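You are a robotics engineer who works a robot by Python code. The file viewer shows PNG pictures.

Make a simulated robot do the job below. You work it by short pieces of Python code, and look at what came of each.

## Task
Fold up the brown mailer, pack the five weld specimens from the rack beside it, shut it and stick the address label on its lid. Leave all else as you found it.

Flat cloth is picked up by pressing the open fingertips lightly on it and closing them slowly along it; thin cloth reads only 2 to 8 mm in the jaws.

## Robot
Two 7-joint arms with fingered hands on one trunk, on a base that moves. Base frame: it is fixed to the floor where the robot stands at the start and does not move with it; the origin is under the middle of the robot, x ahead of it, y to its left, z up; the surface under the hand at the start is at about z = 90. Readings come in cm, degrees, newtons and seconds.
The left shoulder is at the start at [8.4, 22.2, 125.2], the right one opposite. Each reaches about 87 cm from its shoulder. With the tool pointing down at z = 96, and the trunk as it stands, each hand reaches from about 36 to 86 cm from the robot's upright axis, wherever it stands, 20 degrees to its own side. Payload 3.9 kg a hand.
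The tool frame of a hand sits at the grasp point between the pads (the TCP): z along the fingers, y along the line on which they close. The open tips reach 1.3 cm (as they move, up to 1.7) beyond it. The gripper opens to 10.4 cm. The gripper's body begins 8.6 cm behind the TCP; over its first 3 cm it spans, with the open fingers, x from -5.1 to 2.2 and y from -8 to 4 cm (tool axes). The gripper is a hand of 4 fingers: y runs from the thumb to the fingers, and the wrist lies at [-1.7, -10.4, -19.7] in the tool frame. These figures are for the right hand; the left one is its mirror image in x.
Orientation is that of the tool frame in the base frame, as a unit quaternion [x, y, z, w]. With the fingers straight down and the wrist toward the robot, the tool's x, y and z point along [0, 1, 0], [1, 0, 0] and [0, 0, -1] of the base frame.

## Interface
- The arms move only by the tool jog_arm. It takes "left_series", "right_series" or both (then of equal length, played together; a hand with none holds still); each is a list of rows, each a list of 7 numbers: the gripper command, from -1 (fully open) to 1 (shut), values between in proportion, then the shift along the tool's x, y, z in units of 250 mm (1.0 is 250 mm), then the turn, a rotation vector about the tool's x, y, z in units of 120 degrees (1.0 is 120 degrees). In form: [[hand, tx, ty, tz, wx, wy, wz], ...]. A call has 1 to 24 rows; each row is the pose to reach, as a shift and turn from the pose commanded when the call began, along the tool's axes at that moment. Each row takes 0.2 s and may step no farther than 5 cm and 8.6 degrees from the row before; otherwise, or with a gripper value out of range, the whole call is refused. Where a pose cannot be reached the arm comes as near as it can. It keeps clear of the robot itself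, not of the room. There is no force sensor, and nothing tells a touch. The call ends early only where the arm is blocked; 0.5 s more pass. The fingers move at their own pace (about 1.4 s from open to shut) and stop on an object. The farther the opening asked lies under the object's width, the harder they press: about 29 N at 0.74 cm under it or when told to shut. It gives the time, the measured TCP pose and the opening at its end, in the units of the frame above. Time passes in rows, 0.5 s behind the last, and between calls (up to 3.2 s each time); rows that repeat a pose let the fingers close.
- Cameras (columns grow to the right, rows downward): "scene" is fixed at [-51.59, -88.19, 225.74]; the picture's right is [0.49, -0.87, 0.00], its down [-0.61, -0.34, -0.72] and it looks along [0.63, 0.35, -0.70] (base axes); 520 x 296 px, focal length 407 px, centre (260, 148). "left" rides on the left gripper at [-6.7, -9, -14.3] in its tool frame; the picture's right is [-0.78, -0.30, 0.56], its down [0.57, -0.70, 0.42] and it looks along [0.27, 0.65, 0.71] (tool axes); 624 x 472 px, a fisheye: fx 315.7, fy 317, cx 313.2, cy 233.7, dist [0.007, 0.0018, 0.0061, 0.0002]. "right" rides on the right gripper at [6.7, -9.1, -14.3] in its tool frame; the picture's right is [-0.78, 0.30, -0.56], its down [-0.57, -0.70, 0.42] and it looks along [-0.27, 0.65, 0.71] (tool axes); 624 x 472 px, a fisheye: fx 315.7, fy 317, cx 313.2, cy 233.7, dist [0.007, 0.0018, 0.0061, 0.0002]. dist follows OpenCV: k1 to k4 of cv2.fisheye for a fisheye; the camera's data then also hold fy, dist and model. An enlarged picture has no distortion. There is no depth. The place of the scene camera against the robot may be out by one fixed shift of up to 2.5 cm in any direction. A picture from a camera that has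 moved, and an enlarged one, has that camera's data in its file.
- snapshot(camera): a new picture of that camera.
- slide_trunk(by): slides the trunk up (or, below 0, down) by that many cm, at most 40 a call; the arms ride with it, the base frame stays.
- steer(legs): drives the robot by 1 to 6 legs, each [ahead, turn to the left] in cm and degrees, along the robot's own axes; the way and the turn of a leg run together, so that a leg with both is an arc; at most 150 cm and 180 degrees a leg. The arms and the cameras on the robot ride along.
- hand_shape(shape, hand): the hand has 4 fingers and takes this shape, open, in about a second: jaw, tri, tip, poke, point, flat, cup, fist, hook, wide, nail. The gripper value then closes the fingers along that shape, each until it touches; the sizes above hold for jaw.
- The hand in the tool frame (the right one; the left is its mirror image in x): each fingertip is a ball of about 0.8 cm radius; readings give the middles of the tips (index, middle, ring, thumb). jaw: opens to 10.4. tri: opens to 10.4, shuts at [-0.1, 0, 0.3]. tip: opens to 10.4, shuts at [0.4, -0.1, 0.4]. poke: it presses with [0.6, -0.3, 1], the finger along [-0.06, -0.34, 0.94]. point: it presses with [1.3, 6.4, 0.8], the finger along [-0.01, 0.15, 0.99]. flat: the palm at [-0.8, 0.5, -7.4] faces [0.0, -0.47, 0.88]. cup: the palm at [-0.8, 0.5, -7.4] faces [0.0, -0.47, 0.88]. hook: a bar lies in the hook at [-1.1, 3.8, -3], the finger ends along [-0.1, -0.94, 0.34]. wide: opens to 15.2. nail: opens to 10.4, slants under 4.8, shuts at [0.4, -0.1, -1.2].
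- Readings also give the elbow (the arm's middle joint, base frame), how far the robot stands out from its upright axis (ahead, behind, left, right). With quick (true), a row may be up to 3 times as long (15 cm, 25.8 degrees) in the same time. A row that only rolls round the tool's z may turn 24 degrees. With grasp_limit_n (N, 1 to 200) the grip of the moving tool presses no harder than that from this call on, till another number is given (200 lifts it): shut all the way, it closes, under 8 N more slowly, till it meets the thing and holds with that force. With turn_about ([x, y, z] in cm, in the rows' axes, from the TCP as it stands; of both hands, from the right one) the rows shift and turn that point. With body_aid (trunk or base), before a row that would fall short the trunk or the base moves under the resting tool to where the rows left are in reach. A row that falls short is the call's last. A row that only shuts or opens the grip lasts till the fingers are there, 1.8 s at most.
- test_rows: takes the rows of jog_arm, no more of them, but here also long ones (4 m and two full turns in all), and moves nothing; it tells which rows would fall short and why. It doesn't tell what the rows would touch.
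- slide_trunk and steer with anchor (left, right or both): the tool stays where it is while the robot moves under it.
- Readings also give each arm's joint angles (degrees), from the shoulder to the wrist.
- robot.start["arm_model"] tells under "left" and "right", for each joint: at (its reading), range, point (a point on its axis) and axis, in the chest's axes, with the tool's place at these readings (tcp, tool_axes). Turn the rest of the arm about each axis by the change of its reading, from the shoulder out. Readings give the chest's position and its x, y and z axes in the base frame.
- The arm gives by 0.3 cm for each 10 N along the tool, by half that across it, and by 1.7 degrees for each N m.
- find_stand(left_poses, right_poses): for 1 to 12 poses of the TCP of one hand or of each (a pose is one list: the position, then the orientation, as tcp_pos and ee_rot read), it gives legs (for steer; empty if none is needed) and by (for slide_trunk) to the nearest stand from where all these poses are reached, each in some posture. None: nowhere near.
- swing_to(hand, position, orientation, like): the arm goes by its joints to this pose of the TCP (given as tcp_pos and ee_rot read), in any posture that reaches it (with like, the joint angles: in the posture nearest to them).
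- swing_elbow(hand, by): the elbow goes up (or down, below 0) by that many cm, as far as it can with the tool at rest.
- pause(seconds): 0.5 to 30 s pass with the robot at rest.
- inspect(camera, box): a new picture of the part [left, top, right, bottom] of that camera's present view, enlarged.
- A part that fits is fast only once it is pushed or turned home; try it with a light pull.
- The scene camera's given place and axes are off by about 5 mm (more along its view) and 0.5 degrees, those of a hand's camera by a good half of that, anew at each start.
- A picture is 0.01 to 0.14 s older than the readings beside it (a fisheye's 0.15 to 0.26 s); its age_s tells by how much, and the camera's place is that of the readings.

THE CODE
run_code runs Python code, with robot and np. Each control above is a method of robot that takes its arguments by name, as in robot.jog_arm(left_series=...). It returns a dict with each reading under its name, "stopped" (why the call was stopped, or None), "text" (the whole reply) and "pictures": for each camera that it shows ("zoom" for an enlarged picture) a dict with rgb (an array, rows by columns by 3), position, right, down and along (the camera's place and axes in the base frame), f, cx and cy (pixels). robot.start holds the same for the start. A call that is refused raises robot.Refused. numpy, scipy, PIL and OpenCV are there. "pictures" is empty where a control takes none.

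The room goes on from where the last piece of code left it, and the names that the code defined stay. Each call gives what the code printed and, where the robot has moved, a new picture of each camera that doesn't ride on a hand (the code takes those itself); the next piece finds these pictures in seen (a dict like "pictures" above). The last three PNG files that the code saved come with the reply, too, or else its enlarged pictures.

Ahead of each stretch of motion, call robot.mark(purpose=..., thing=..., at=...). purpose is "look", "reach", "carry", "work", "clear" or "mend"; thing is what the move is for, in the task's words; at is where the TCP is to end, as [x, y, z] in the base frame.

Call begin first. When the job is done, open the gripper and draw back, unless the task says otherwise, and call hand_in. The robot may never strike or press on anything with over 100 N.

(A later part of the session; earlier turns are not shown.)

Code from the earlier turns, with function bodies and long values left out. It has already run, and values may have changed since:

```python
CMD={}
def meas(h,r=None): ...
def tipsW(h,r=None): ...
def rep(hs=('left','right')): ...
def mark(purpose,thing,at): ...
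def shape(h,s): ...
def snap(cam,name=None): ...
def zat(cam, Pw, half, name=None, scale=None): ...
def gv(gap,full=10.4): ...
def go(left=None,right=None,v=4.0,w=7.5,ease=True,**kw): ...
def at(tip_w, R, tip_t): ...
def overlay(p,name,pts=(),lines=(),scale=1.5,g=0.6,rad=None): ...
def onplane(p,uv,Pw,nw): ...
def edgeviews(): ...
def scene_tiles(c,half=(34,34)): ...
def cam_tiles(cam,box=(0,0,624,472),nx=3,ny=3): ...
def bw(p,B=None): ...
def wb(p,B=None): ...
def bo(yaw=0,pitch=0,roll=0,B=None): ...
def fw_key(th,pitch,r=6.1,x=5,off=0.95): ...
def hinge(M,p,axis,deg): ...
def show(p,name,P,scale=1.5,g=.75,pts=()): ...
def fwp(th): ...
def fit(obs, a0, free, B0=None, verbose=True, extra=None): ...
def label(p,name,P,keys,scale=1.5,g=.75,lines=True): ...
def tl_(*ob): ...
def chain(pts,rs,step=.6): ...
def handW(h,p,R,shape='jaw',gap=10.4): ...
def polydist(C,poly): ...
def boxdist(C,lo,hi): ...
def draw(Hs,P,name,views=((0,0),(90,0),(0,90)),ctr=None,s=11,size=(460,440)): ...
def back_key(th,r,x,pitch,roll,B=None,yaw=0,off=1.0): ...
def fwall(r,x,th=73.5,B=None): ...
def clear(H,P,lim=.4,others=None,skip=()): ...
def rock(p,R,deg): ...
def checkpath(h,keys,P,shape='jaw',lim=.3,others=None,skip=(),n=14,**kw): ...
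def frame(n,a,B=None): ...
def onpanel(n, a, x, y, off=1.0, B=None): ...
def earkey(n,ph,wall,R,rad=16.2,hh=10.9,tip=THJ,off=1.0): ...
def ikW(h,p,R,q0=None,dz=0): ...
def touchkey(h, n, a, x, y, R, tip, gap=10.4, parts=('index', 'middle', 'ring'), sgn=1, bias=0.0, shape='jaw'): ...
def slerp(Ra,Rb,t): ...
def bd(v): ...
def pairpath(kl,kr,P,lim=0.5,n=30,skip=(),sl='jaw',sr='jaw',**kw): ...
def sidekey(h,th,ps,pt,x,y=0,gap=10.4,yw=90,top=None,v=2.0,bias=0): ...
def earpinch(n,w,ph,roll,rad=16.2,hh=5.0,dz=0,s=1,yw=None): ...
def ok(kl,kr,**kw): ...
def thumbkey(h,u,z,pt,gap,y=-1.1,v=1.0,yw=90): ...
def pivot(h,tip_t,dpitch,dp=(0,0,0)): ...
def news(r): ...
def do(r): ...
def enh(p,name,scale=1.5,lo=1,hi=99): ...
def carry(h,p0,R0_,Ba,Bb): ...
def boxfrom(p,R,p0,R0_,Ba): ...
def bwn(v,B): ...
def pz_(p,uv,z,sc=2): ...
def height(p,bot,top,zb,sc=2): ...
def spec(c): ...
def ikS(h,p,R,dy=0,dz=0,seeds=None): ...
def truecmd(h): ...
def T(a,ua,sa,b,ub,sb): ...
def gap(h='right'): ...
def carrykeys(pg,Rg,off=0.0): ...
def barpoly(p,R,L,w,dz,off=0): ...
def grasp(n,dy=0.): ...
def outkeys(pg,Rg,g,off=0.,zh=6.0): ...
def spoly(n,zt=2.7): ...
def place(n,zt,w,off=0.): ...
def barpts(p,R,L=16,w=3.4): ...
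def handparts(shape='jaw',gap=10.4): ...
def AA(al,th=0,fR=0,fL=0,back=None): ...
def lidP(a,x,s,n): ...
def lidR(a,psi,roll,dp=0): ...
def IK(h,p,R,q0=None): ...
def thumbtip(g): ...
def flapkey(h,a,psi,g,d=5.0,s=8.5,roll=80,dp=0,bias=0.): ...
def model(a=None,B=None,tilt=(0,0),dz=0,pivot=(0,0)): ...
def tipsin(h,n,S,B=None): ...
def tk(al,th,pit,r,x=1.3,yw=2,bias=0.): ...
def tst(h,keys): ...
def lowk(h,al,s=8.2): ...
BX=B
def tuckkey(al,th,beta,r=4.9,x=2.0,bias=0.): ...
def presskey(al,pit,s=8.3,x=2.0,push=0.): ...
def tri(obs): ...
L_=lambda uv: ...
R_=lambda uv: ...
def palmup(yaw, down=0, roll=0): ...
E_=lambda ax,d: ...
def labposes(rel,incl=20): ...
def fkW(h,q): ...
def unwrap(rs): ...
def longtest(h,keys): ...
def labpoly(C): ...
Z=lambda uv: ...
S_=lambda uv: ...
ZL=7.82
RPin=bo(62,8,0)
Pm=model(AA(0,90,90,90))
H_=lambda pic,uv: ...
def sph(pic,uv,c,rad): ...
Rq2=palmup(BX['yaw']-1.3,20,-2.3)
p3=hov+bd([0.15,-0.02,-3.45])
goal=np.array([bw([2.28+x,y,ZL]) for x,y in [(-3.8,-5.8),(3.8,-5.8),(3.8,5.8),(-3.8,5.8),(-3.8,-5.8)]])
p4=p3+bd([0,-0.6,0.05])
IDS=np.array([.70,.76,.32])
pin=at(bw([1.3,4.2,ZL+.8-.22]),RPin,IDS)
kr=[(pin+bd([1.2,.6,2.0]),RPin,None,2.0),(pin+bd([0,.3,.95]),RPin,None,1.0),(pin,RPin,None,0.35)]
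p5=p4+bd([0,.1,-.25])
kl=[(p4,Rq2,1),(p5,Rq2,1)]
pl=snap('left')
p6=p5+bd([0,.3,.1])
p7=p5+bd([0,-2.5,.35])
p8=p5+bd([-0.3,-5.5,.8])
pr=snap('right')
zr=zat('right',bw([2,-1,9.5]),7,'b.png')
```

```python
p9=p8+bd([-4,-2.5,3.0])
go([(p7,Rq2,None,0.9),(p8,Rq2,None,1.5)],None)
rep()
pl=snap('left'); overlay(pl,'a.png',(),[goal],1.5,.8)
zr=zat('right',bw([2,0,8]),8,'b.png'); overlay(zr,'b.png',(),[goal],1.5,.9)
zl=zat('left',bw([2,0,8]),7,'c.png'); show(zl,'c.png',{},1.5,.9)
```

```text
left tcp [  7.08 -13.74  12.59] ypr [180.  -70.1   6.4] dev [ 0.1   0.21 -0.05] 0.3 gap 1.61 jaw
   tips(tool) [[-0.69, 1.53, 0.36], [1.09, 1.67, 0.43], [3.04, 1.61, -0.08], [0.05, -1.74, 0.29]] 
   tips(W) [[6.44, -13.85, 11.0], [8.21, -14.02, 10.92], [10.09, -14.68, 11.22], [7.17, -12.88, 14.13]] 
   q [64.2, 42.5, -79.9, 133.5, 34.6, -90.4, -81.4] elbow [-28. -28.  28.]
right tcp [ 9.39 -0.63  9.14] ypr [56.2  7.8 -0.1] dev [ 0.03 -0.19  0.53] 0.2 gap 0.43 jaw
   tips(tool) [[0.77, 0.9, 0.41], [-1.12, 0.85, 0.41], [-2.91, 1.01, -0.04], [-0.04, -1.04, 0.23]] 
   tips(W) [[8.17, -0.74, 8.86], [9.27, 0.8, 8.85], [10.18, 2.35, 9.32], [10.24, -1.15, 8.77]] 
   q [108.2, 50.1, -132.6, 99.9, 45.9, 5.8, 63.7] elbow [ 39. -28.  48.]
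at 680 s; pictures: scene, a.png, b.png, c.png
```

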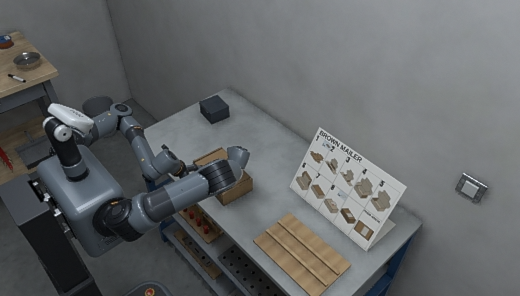

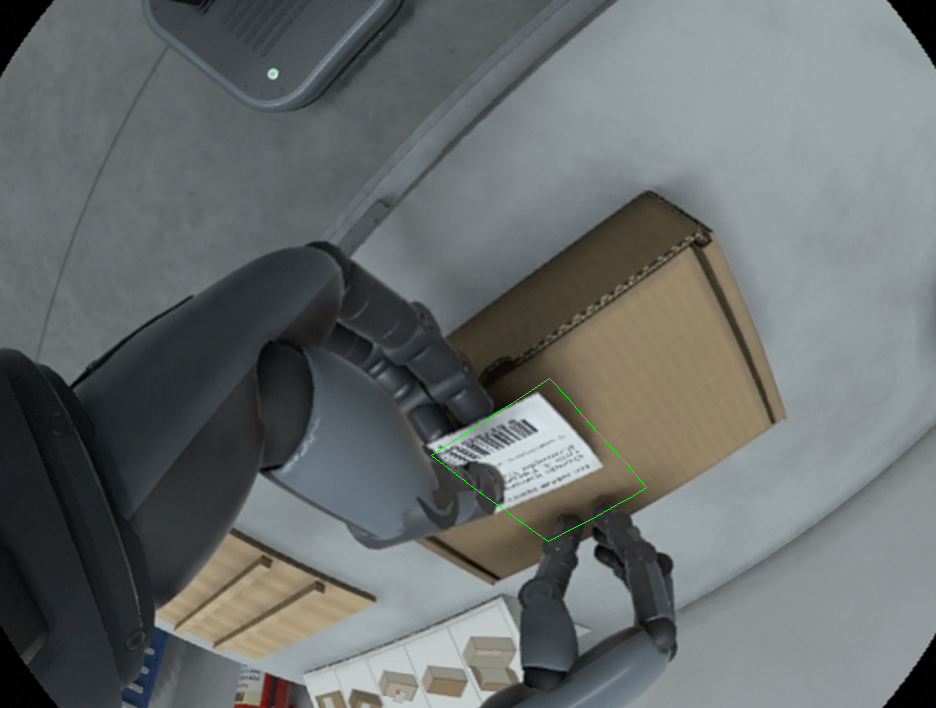

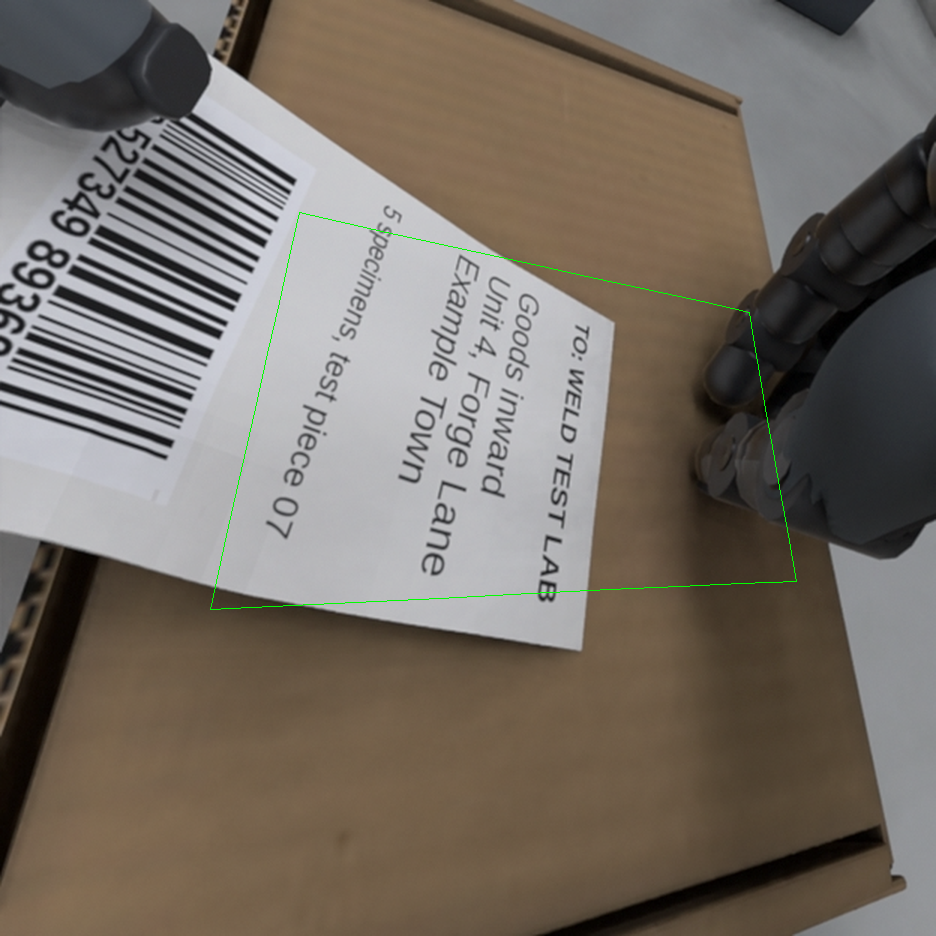

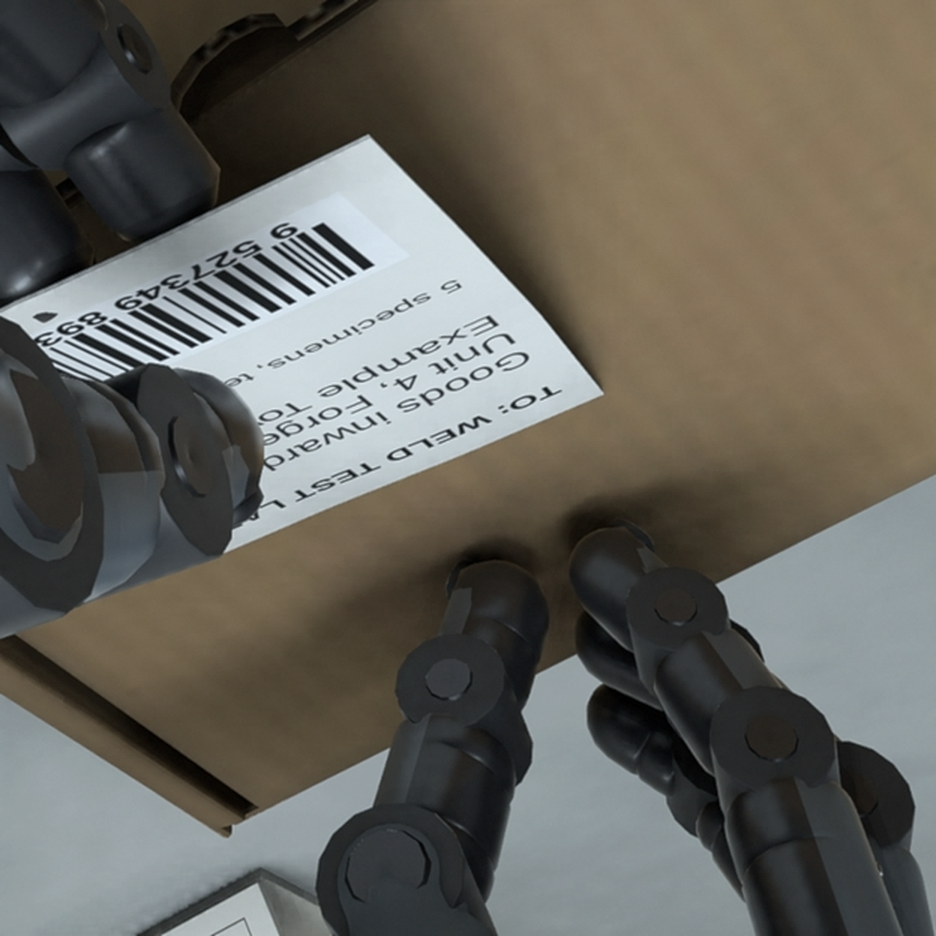

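```python
tp=tipsW('left')[1]
z1=zat('left',tp+[0,0,.8],2.2,'a.png'); show(z1,'a.png',{},1.5,.7)
z2=zat('right',tp+[0,1,.5],4.5,'b.png'); show(z2,'b.png',{},1.5,.7)
z3=zat('scene',tp+[0,2,0],6,'c.png'); show(z3,'c.png',{},2,.7)
```

```text
at 680 s; pictures: a.png, b.png, c.png
```

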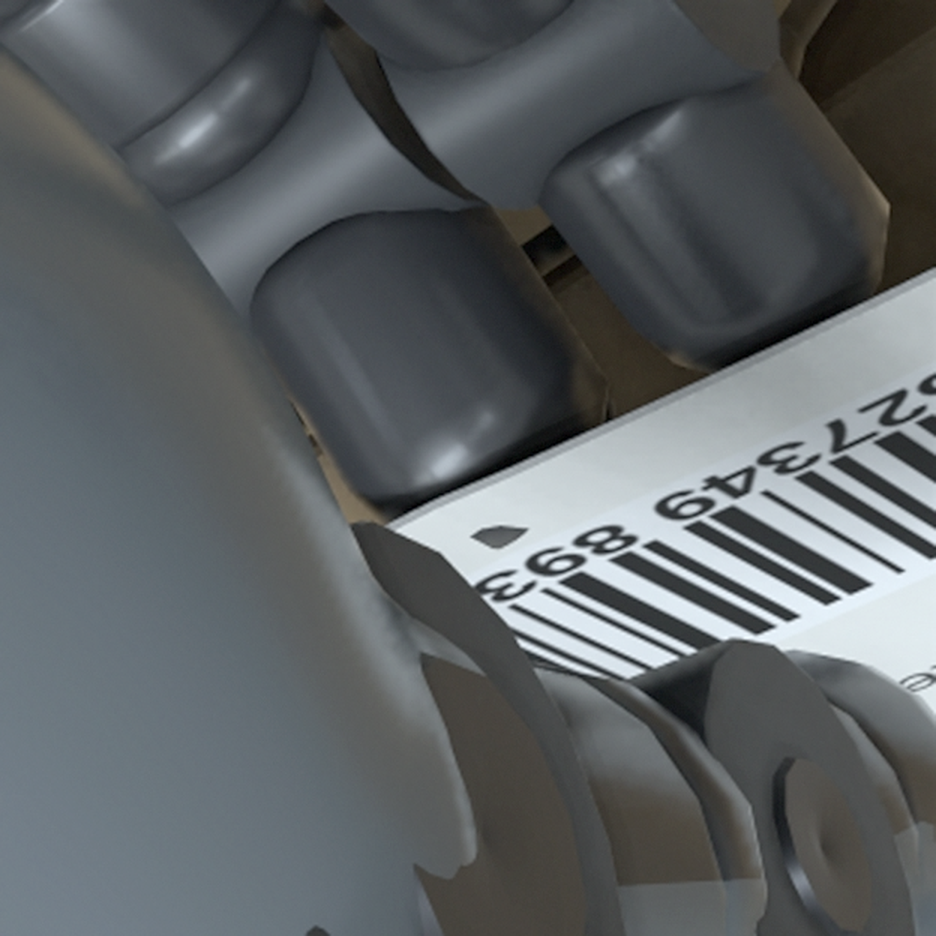

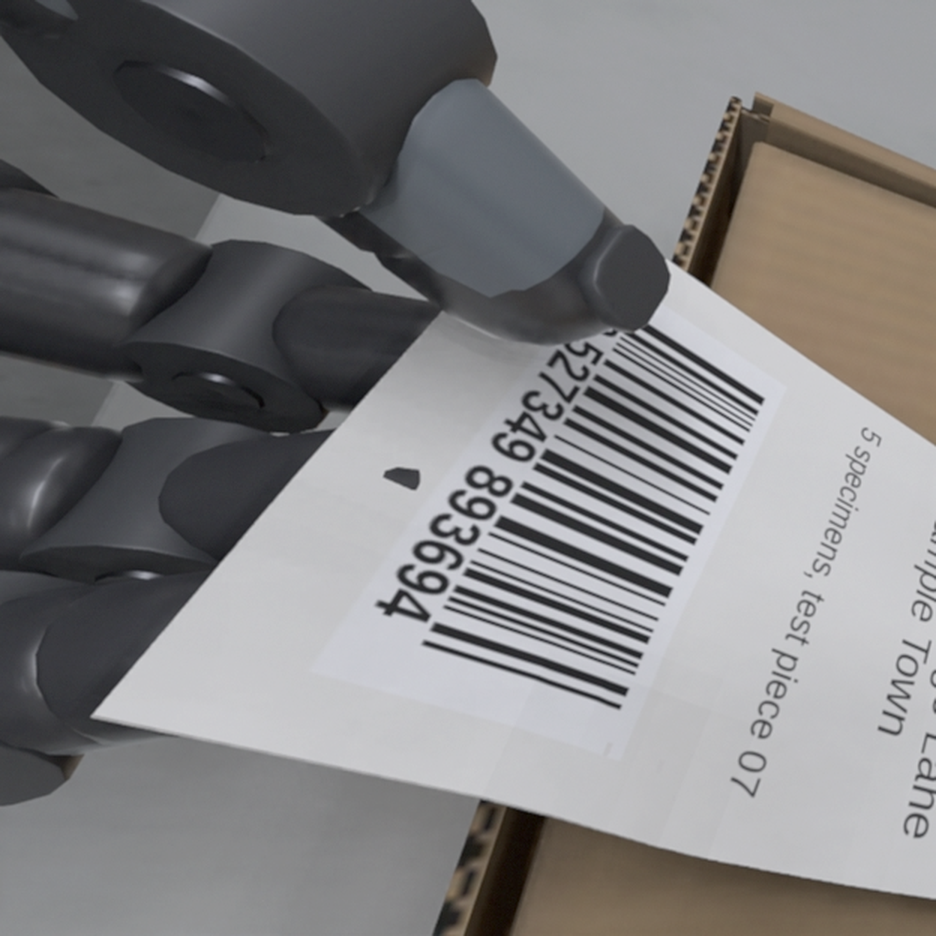

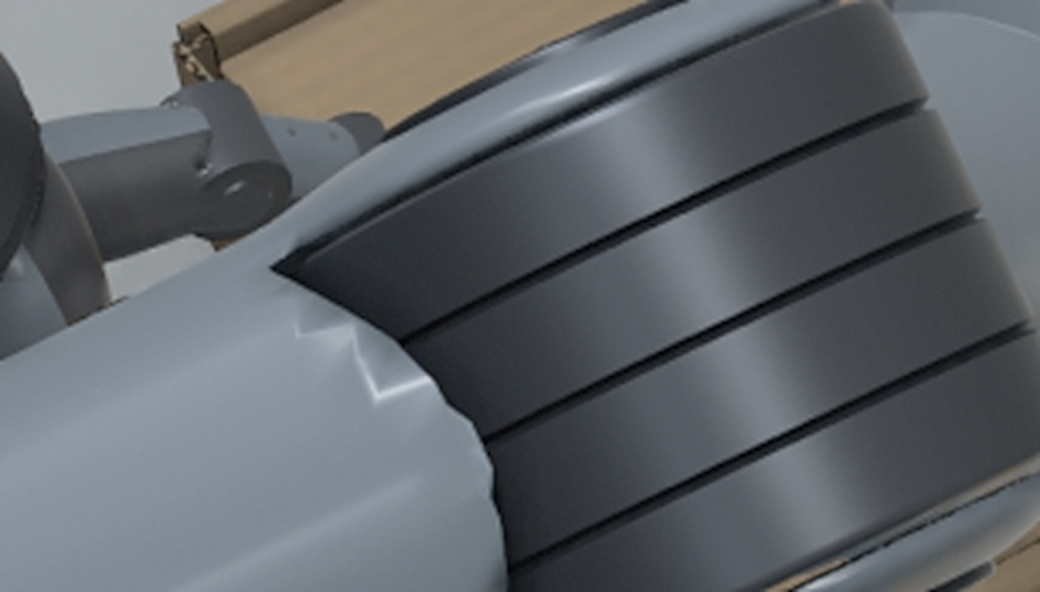

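```python
print('FL',np.round(wb(pz_(zr,(615,323),7.85,1.5)),2),np.round(wb(pz_(zl,(603,394),7.85,1.5)),2),'FR',np.round(wb(pz_(zr,(581,651),7.85,1.5)),2))
pc,Rc=CMD['left']
pr1=pc+Rc@[0,.75,0]
print(clear(handW('left',pr1,Rc,'jaw',0),Pm,1.5))
standby=pin+bd([4.5,2.0,4.0])
kr=[(pin+[0,0,1.3],RPin,None,1.0),(standby,RPin,None,2.0)]
ok([(pr1,Rc)],kr)
mark('mend','address label',pr1)
go([(pr1,Rc,1)],kr,grasp_limit_n=6)
rep()
pl=snap('left'); overlay(pl,'a.png',(),[goal],1.5,.8)
zr=zat('right',bw([2,-3,9]),9,'b.png'); overlay(zr,'b.png',(),[goal],1.5,.9)
zl=zat('left',bw([2,-4,9]),6,'c.png'); show(zl,'c.png',{},1.5,.9)
```

```text
FL [-0.25  1.3   7.85] [-0.4   1.8   7.85] FR [7.15 0.15 7.85]

left tcp [  7.07 -14.07  12.09] ypr [-180.   -69.9    6.5] dev [0.09 0.14 0.16] 0.2 gap 0.77 jaw
   tips(tool) [[-0.68, 0.81, 0.27], [1.15, 1.07, 0.3], [3.05, 0.59, 0.0], [-0.1, -0.65, 0.05]] 
   tips(W) [[6.42, -14.03, 11.21], [8.24, -14.28, 11.03], [10.1, -14.6, 11.65], [6.97, -13.79, 12.68]] 
   q [63.8, 42.2, -80.9, 133.8, 33.5, -90.6, -80.7] elbow [-29. -28.  28.]
right tcp [14.1   1.14 12.55] ypr [56.4  7.9 -0.2] dev [ 0.07  0.03 -0.06] 0.2 gap 0.34 jaw
   tips(tool) [[0.77, 0.9, 0.41], [-1.12, 0.85, 0.41], [-2.91, 1.01, -0.04], [-0.04, -1.04, 0.23]] 
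   tips(W) [[12.89, 1.02, 12.26], [13.98, 2.57, 12.26], [14.89, 4.11, 12.74], [14.96, 0.62, 12.18]] 
   q [117.2, 51.1, -144.0, 97.9, 45.1, 16.6, 67.6] elbow [ 39. -30.  51.]
at 682 s; pictures: scene, a.png, b.png, c.png
```

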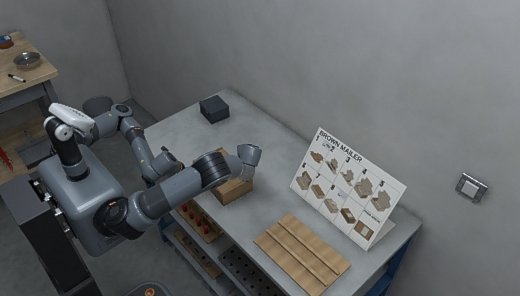

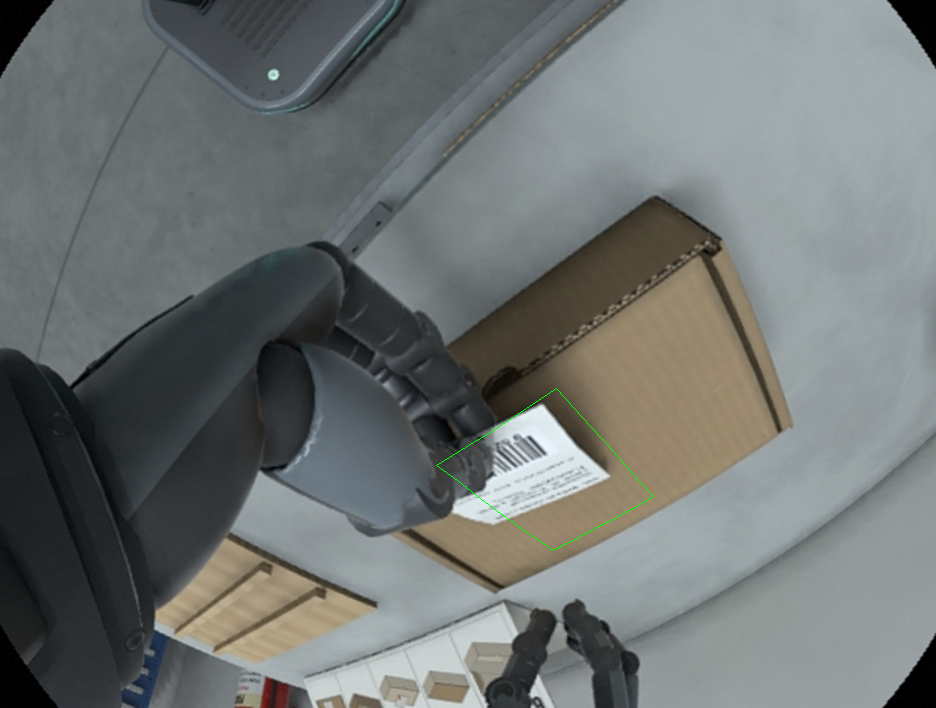

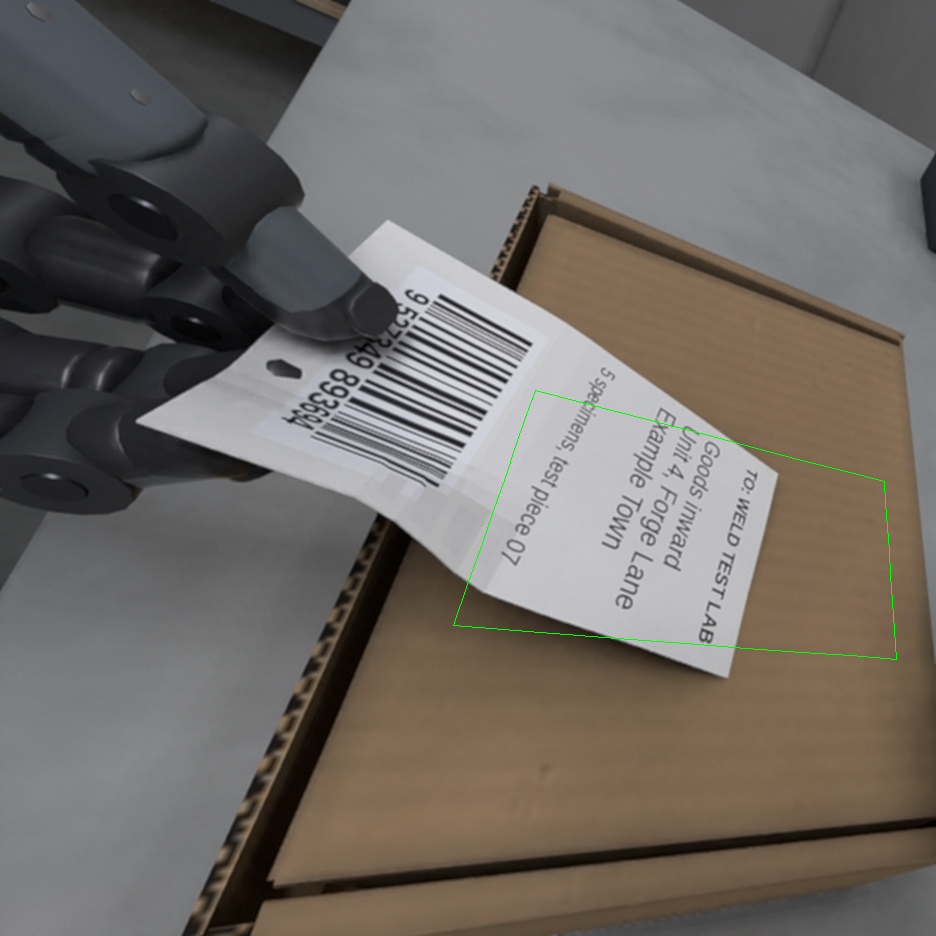

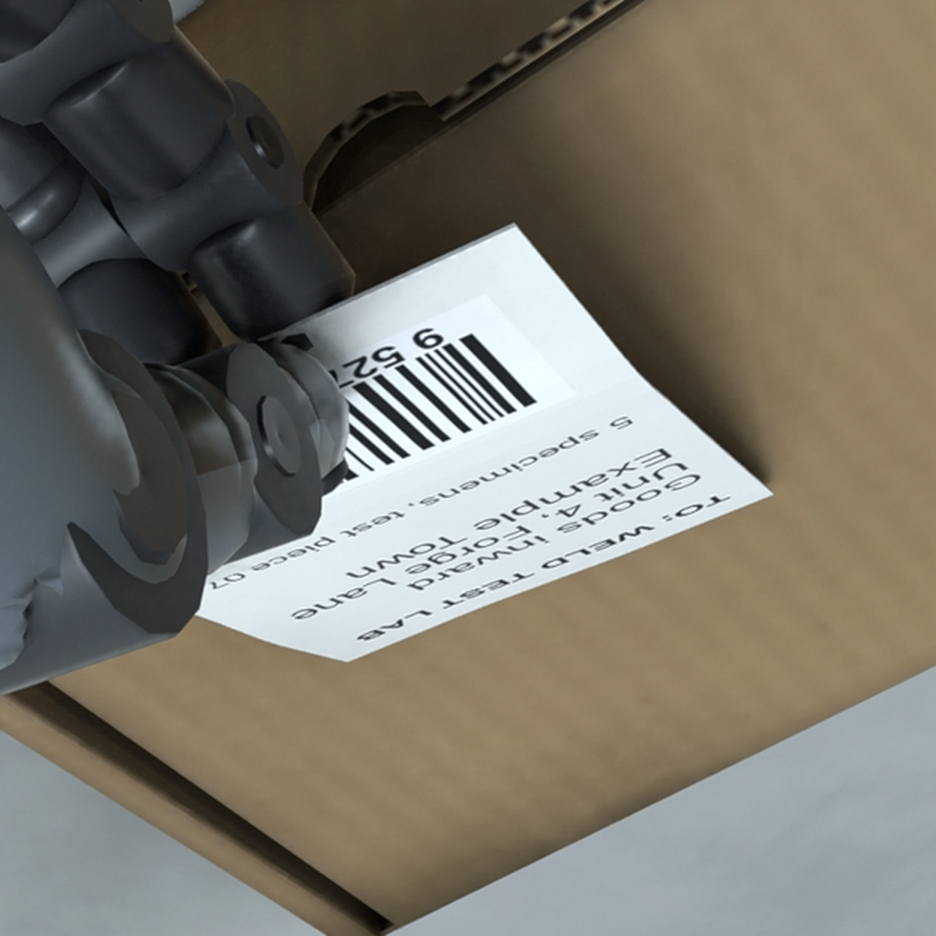

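```python
FLc=(pz_(zr,(778,474),7.87,1.5)+pz_(zl,(773,493),7.87,1.5))/2; FRc=(pz_(zr,(727,678),7.87,1.5)+pz_(zl,(347,662),7.87,1.5))/2
print(np.round(wb(FLc),2),np.round(wb(FRc),2))
d=wb(FRc)-wb(FLc); dy=np.degrees(np.arctan2(d[1],d[0])); print(dy)
pm_,Rm_=meas('left'); far_t=Rm_.T@((FLc+FRc)/2-pm_); print(far_t)
Rq3=E_('z',-dy)@CMD['left'][1]
hov2=at(bw([2.28,5.85,7.87]),Rq3,far_t)+[0,0,2.6]
pc=CMD['left'][0]
kl=[(pc+[0,0,2.3],CMD['left'][1],1,1.2),(hov2,Rq3,1,1.6)]
pairpath(kl,None,Pm,1.0,10)
print(np.round(wb(hov2),2),IK('left',hov2,Rq3)[1])
ok(kl+[(hov2-[0,0,3],Rq3)],None)
mark('mend','address label',hov2)
go(kl,None,w=4)
rep(['left'])
pl=snap('left'); overlay(pl,'a.png',(),[goal],1.5,.8)
zr=zat('right',bw([2,1,11]),9,'b.png'); overlay(zr,'b.png',(),[goal],1.5,.9)
zl=zat('left',bw([2,2,11.5]),6,'c.png'); show(zl,'c.png',{},1.5,.9)
```

```text
[-0.49  1.66  7.87] [7.04 0.4  7.87]
-9.465838878208526
[ 1.63657102  0.47964795 11.23217502]
[ 2.12 -4.69 14.7 ] [95, 41, -97, 125, 55, -77, -63] e0.0 m19
left tcp [ 8.31 -9.47 14.78] ypr [-171.   -70.     6.1] dev [0.07 0.03 0.08] 0.2 gap 0.77 jaw
   tips(tool) [[-0.68, 0.81, 0.27], [1.15, 1.07, 0.3], [3.05, 0.59, 0.0], [-0.1, -0.65, 0.05]] 
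   tips(W) [[7.66, -9.53, 13.9], [9.5, -9.48, 13.71], [11.38, -9.5, 14.34], [8.17, -9.21, 15.37]] 
   q [68.3, 35.0, -75.0, 122.5, 40.6, -95.7, -78.2] elbow [-25. -27.  29.]
at 684 s; pictures: scene, a.png, b.png, c.png
```

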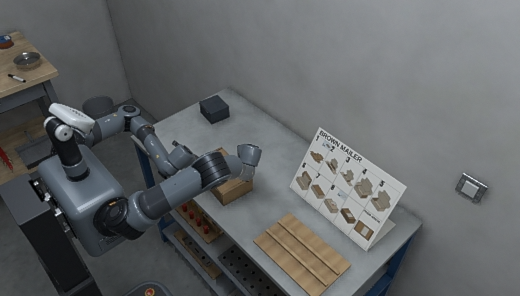

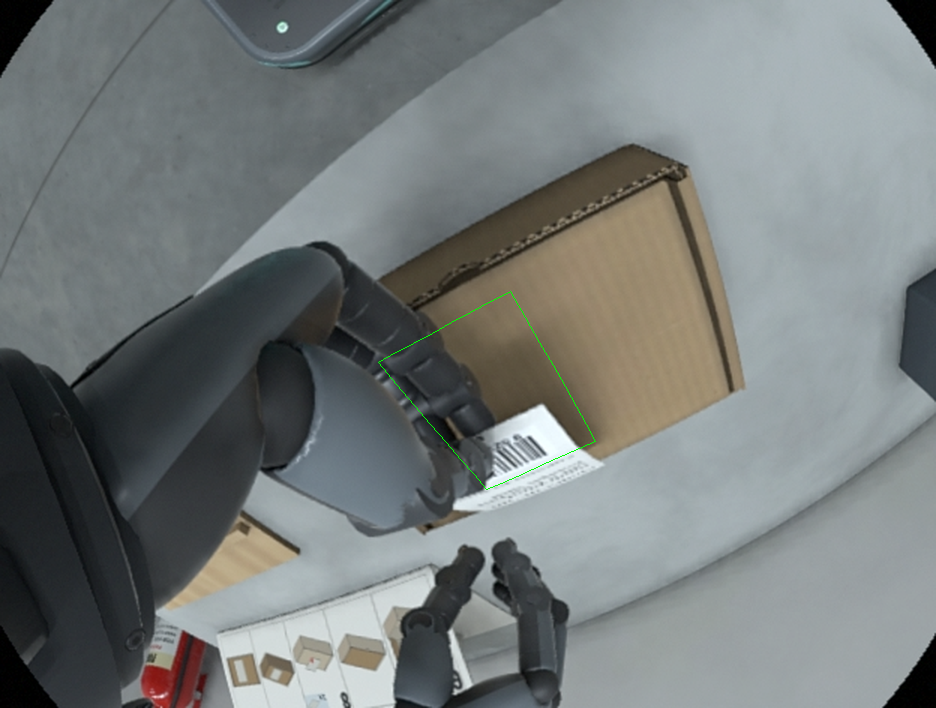

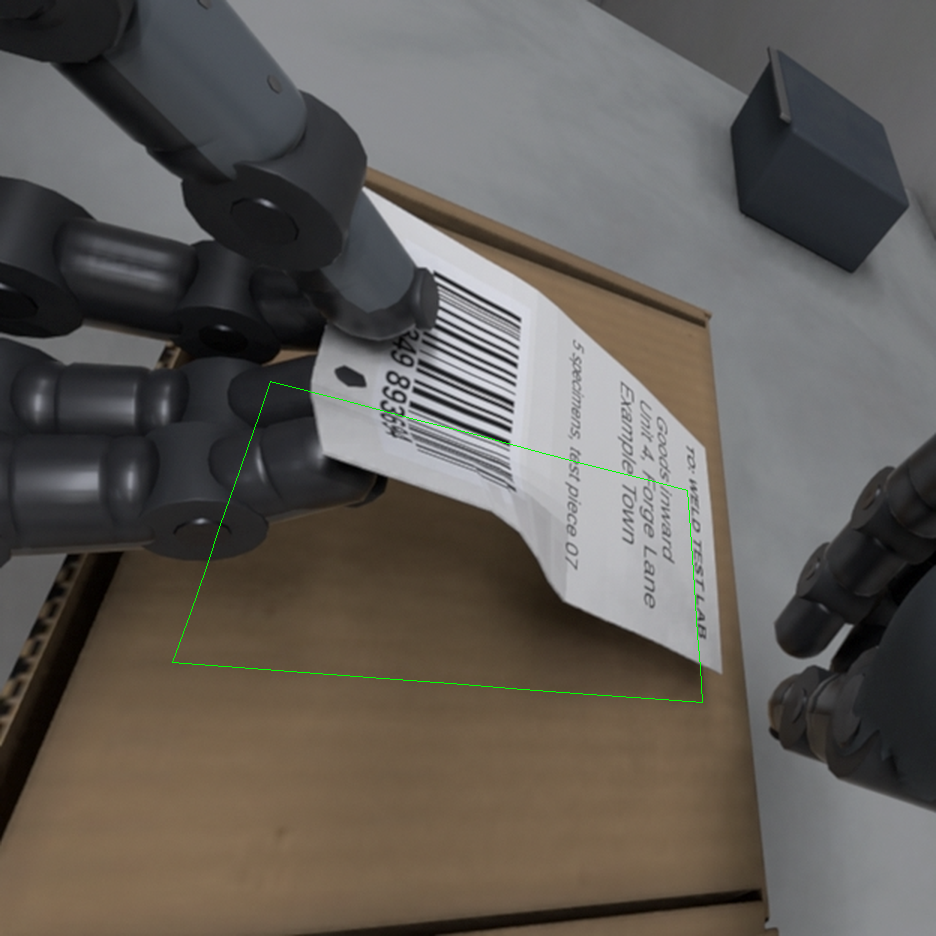

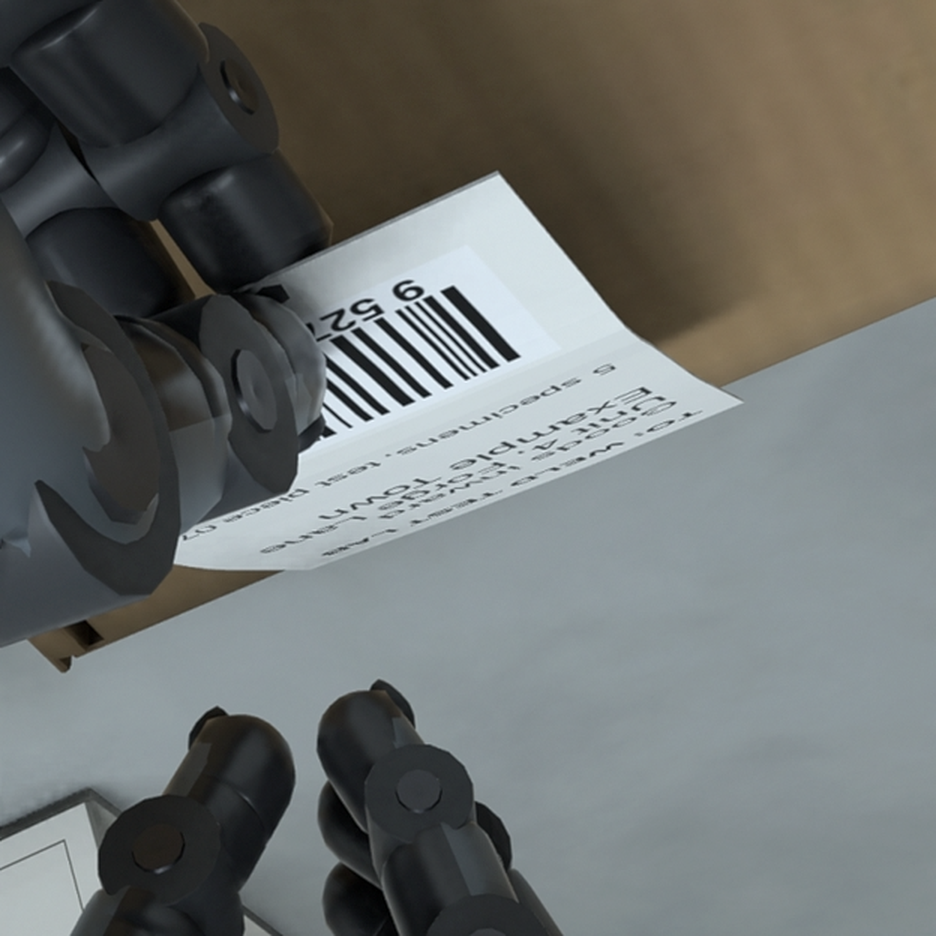

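```python
for nm,o in (('FL',[H_(zl,(743,403)),H_(zr,(704,447))]),('FR',[H_(zl,(312,569)),H_(zr,(722,673))])):
    X,r=tri(o); print(nm,np.round(wb(X),2),r)
print(np.round(wb(meas('left')[0]),2))
def rotbx(R,deg): return E_('z',BX['yaw'])@E_('x',-deg)@E_('z',-BX['yaw'])@R
for be,y,h in ((22,-4.35,5.3),(30,-4.4,3.6),(40,-4.45,2.3),(42,-4.4,2.3)):
    R=rotbx(Rq3,be-20); p=bw([2.2,y,7.82+h]); 
    print(be,IK('left',p,R)[1],clear(handW('left',p,R,'jaw',0.2),Pm,1.2),'| open',clear(handW('left',p+R@[0,-1.0,0],R,'jaw',2.2),Pm,1.2))
POKE=np.array([.6,-.3,1.0])
for yw,pit in ((62,30),(80,30),(95,30),(80,35)):
    Rk=bo(yw,pit,0)
    for y in (3.9,0.2):
        pk=at(bw([2.28,y,7.85]),Rk,POKE)
        print(yw,pit,y,IK('right',pk,Rk)[1],'|',clear(handW('right',pk,Rk,'jaw',0),{},2.5,handW('left',p+R@[0,-1.0,0],R,'jaw',2.2)))
```

```text
FL [-1.61  5.3  10.19] [0.14 0.14]
FR [5.92 5.5  9.78] [0.14 0.14]
[ 2.18 -4.65 14.78]
22 [93, 40, -97, 123, 55, -76, -65] e0.0 m21  | open 
30 [93, 39, -95, 119, 65, -74, -71] e0.0 m24 middle-front 1.2 | open 
40 [95, 38, -94, 113, 79, -72, -79] e0.0 m30 index-front 1.1; index-lid 0.6; index-tuck 1.0; middle-front 0.6; middle-lid 0.6; middle-tuck 0.6; ring-front 0.9; ring-lid 0.8; ring-tuck 0.8 | open index-lid 0.6; middle-front 0.9; middle-lid 0.6; middle-tuck 0.8; ring-lid 0.8; ring-tuck 1.1
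42 [95, 37, -93, 112, 82, -72, -81] e0.0 m32 index-lid 0.6; index-tuck 1.1; middle-front 0.7; middle-lid 0.6; middle-tuck 0.6; ring-front 1.0; ring-lid 0.8; ring-tuck 0.9 | open index-lid 0.7; middle-front 1.0; middle-lid 0.6; middle-tuck 0.8; ring-lid 0.8; ring-tuck 1.2
62 30 3.9 [85, 63, -103, 108, 116, 8, -24] e0.0 m36 | 
62 30 0.2 [92, 65, -111, 115, 127, 13, -33] e0.0 m28 | index-o.thumb -0.4; index-o.thenar 0.7; middle-o.thumb 1.7; thumb-o.middle 1.3; thumb-o.ring 0.4; thumb-o.thumb 1.6; thenar-o.middle 2.0; thenar-o.ring 0.5; thenar-o.thumb 2.3; palm-o.thumb 0.9; palm-o.thenar 1.0
80 30 3.9 [54, 53, -70, 77, -26, 37, 88] e0.0 m66 | 
80 30 0.2 [52, 59, -72, 88, -25, 32, 88] e0.0 m56 | index-o.index 2.3; index-o.middle 2.3; index-o.thumb -0.6; index-o.thenar 1.2; middle-o.thumb 1.5; thumb-o.middle 2.2; thumb-o.ring 1.6; thumb-o.thumb 2.1; thenar-o.ring 2.0; palm-o.thumb 1.7; palm-o.thenar 1.8
95 30 3.9 [58, 44, -70, 60, -27, 59, 82] e0.0 m55 | 
95 30 0.2 [54, 50, -69, 72, -29, 53, 84] e0.0 m61 | index-o.index 2.2; index-o.middle 2.2; index-o.thumb -0.8; index-o.thenar 1.5; middle-o.thumb 1.3; thumb-o.thumb 2.4; palm-o.thumb 2.2; palm-o.thenar 2.4
80 35 3.9 [49, 52, -66, 77, -22, 38, 82] e0.0 m67 | 
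80 35 0.2 [47, 57, -67, 87, -21, 33, 81] e0.0 m56 | index-o.index 2.3; index-o.middle 2.2; index-o.thumb -0.7; index-o.thenar 1.4; middle-o.thumb 1.4; thumb-o.middle 2.2; thumb-o.ring 1.6; thumb-o.thumb 2.3; thenar-o.ring 1.9; palm-o.thumb 2.0; palm-o.thenar 2.1
at 684 s; pictures: none, as the robot has not moved
```

```python
Rq4=E_('z',-1.0)@Rq3
LK=[(bw([2.25,y,7.82+h]),rotbx(Rq4,be-20),1,v) for be,y,h,v in ((21,-4.3,5.1,.9),(29,-4.5,3.6,.6),(40,-4.55,2.3,.5))]
ok(LK,None)
mark('mend','address label',LK[-1][0])
go(LK,None,w=4)
rep(['left'])
pl=snap('left'); overlay(pl,'a.png',(),[goal],1.5,.8)
zr=zat('right',bw([2,0,8.5]),8.5,'b.png'); overlay(zr,'b.png',(),[goal],1.5,.9)
zl=zat('left',bw([2,1,8.5]),6,'c.png'); overlay(zl,'c.png',(),[goal],1.5,.9)
```

```text
left tcp [ 8.51 -9.15 10.19] ypr [-178.1  -50.4   -0.8] dev [0.12 0.22 0.07] 0.3 gap 0.76 jaw
   tips(tool) [[-0.68, 0.81, 0.27], [1.15, 1.07, 0.3], [3.05, 0.59, 0.0], [-0.1, -0.65, 0.05]] 
   tips(W) [[7.83, -9.49, 9.4], [9.67, -9.55, 9.16], [11.57, -9.39, 9.71], [8.39, -8.7, 10.66]] 
   q [67.3, 31.8, -69.2, 111.8, 60.5, -94.9, -88.2] elbow [-23. -26.  28.]
at 686 s; pictures: scene, a.png, b.png, c.png
```

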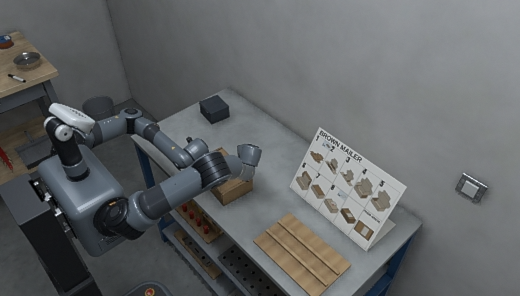

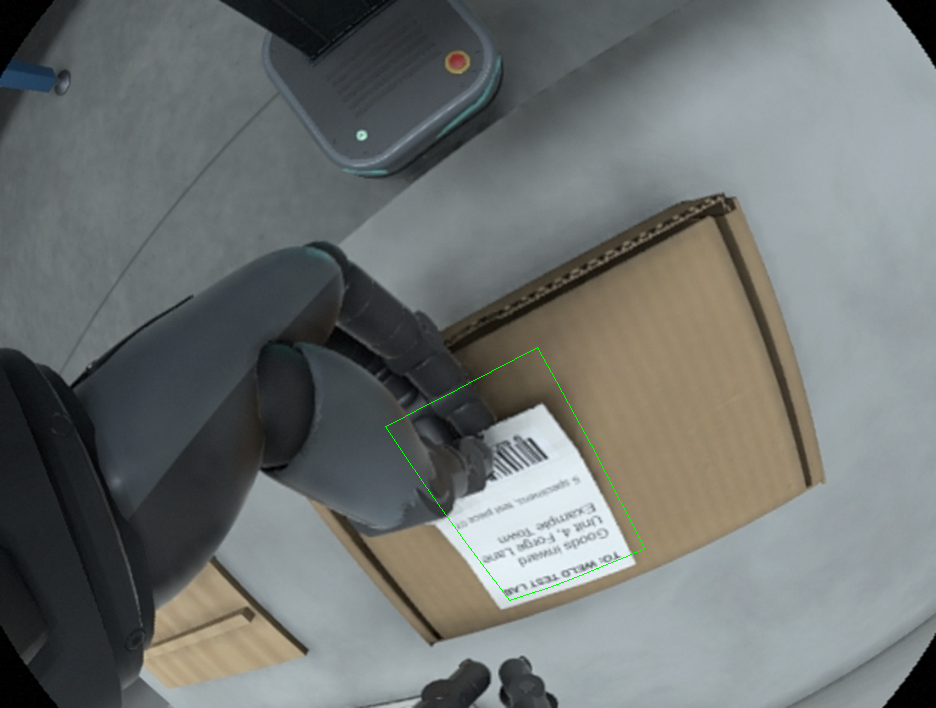

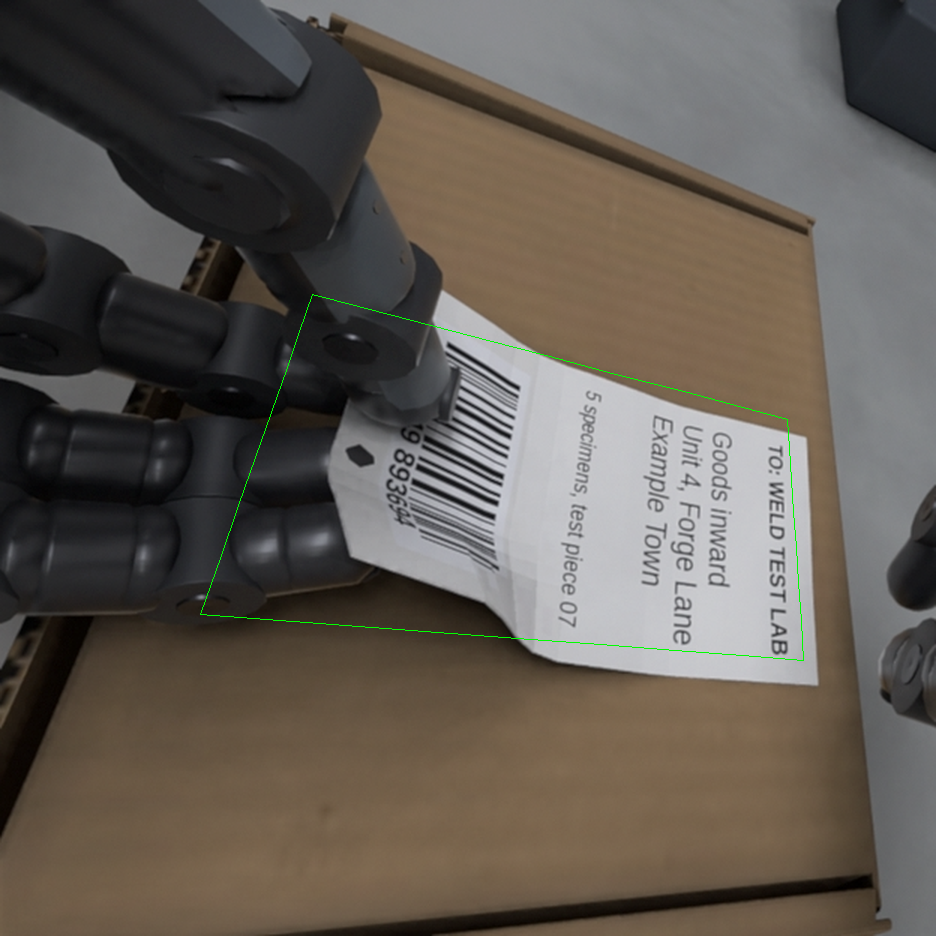

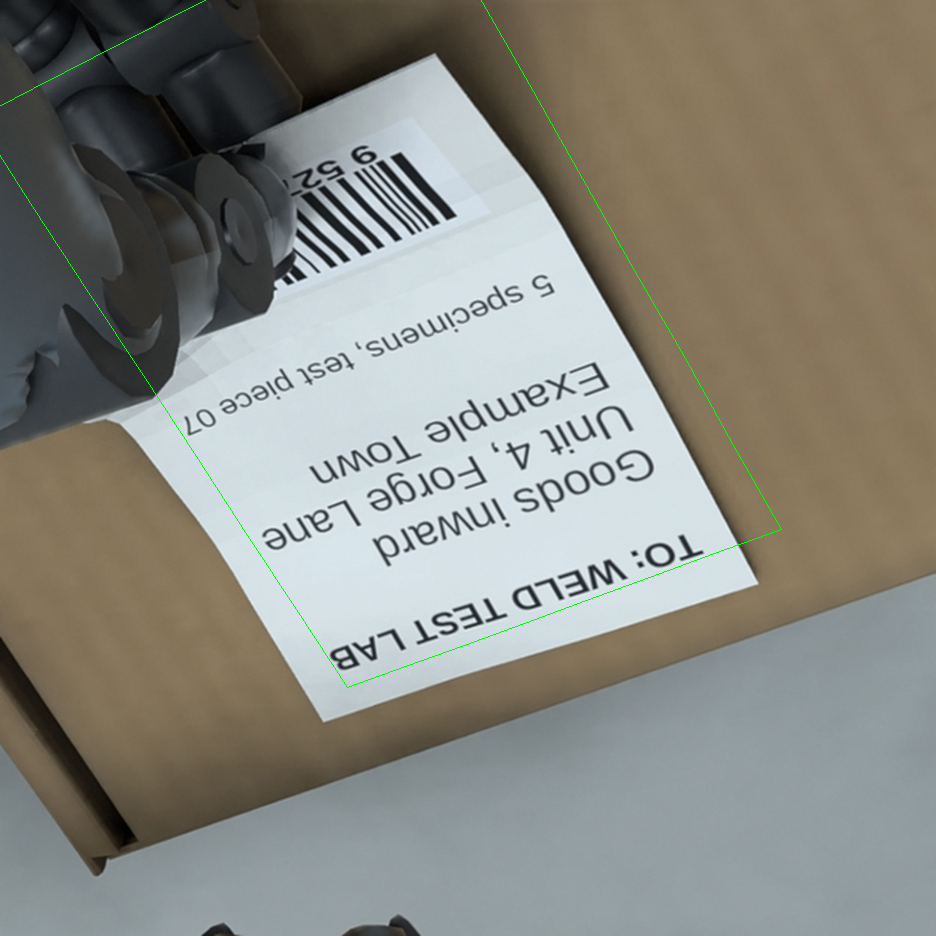

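```python
Q=[wb(pz_(zr,uv,7.87,1.5)) for uv in ((807,437),(818,685))]+[wb(pz_(zl,uv,7.87,1.5)) for uv in ((759,583),(323,722))]; print(np.round(Q,2))
print('lid corners',np.round([wb(pz_(zr,(809,234),7.85,1.5)),wb(pz_(zr,(872,876),7.85,1.5)),wb(pz_(pl,(807,488),7.85,1.5)),wb(pz_(zl,(138,842),7.85,1.5))],2))
pc,Rc=CMD['left']
pL=pc+bd([-0.42,-0.42,-0.1]); RL5=E_('z',1.2)@Rc
mark('mend','address label',pL)
go([(pL,RL5,1,0.3)],None)
shape('right','poke')
rep()
pl=snap('left'); overlay(pl,'a.png',(),[goal],1.5,.8)
zr=zat('right',bw([2,0,8.5]),8.5,'b.png'); overlay(zr,'b.png',(),[goal],1.5,.9)
```

```text
[[-0.99  6.4   7.87]
 [ 6.72  6.13  7.87]
 [-0.81  6.52  7.87]
 [ 6.78  6.21  7.87]]
lid corners [[-10.43   7.21   7.85]
 [ 11.16   7.17   7.85]
 [-10.33   7.19   7.85]
 [ 11.14   7.26   7.85]]
left tcp [ 8.   -9.59 10.16] ypr [-176.5  -50.3   -0.5] dev [0.08 0.16 0.14] 0.4 gap 0.52 jaw
   tips(tool) [[-0.69, 0.67, 0.34], [1.15, 1.07, 0.3], [3.05, 0.59, 0.0], [-0.12, -0.71, 0.16]] 
   tips(W) [[7.32, -9.81, 9.43], [9.17, -9.97, 9.14], [11.07, -9.77, 9.69], [7.85, -9.03, 10.6]] 
   q [66.8, 32.5, -69.1, 112.9, 60.3, -95.2, -86.8] elbow [-24. -27.  28.]
right tcp [14.11  1.13 12.53] ypr [56.4  7.9 -0.2] dev [ 0.07  0.02 -0.08] 0.2 gap 0.0 poke
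   tips(tool) [[0.63, -0.61, 0.05], [-1.07, -0.24, -4.08], [-2.99, -0.69, -4.75], [1.77, 0.34, -3.38]] 
   tips(W) [[14.26, 0.27, 12.39], [15.36, 1.57, 16.54], [16.87, 2.86, 17.15], [13.23, -0.43, 15.92]] 
   q [117.3, 51.1, -144.0, 98.0, 45.1, 16.6, 67.6] elbow [ 39. -30.  51.]
at 689 s; pictures: scene, a.png, b.png
```

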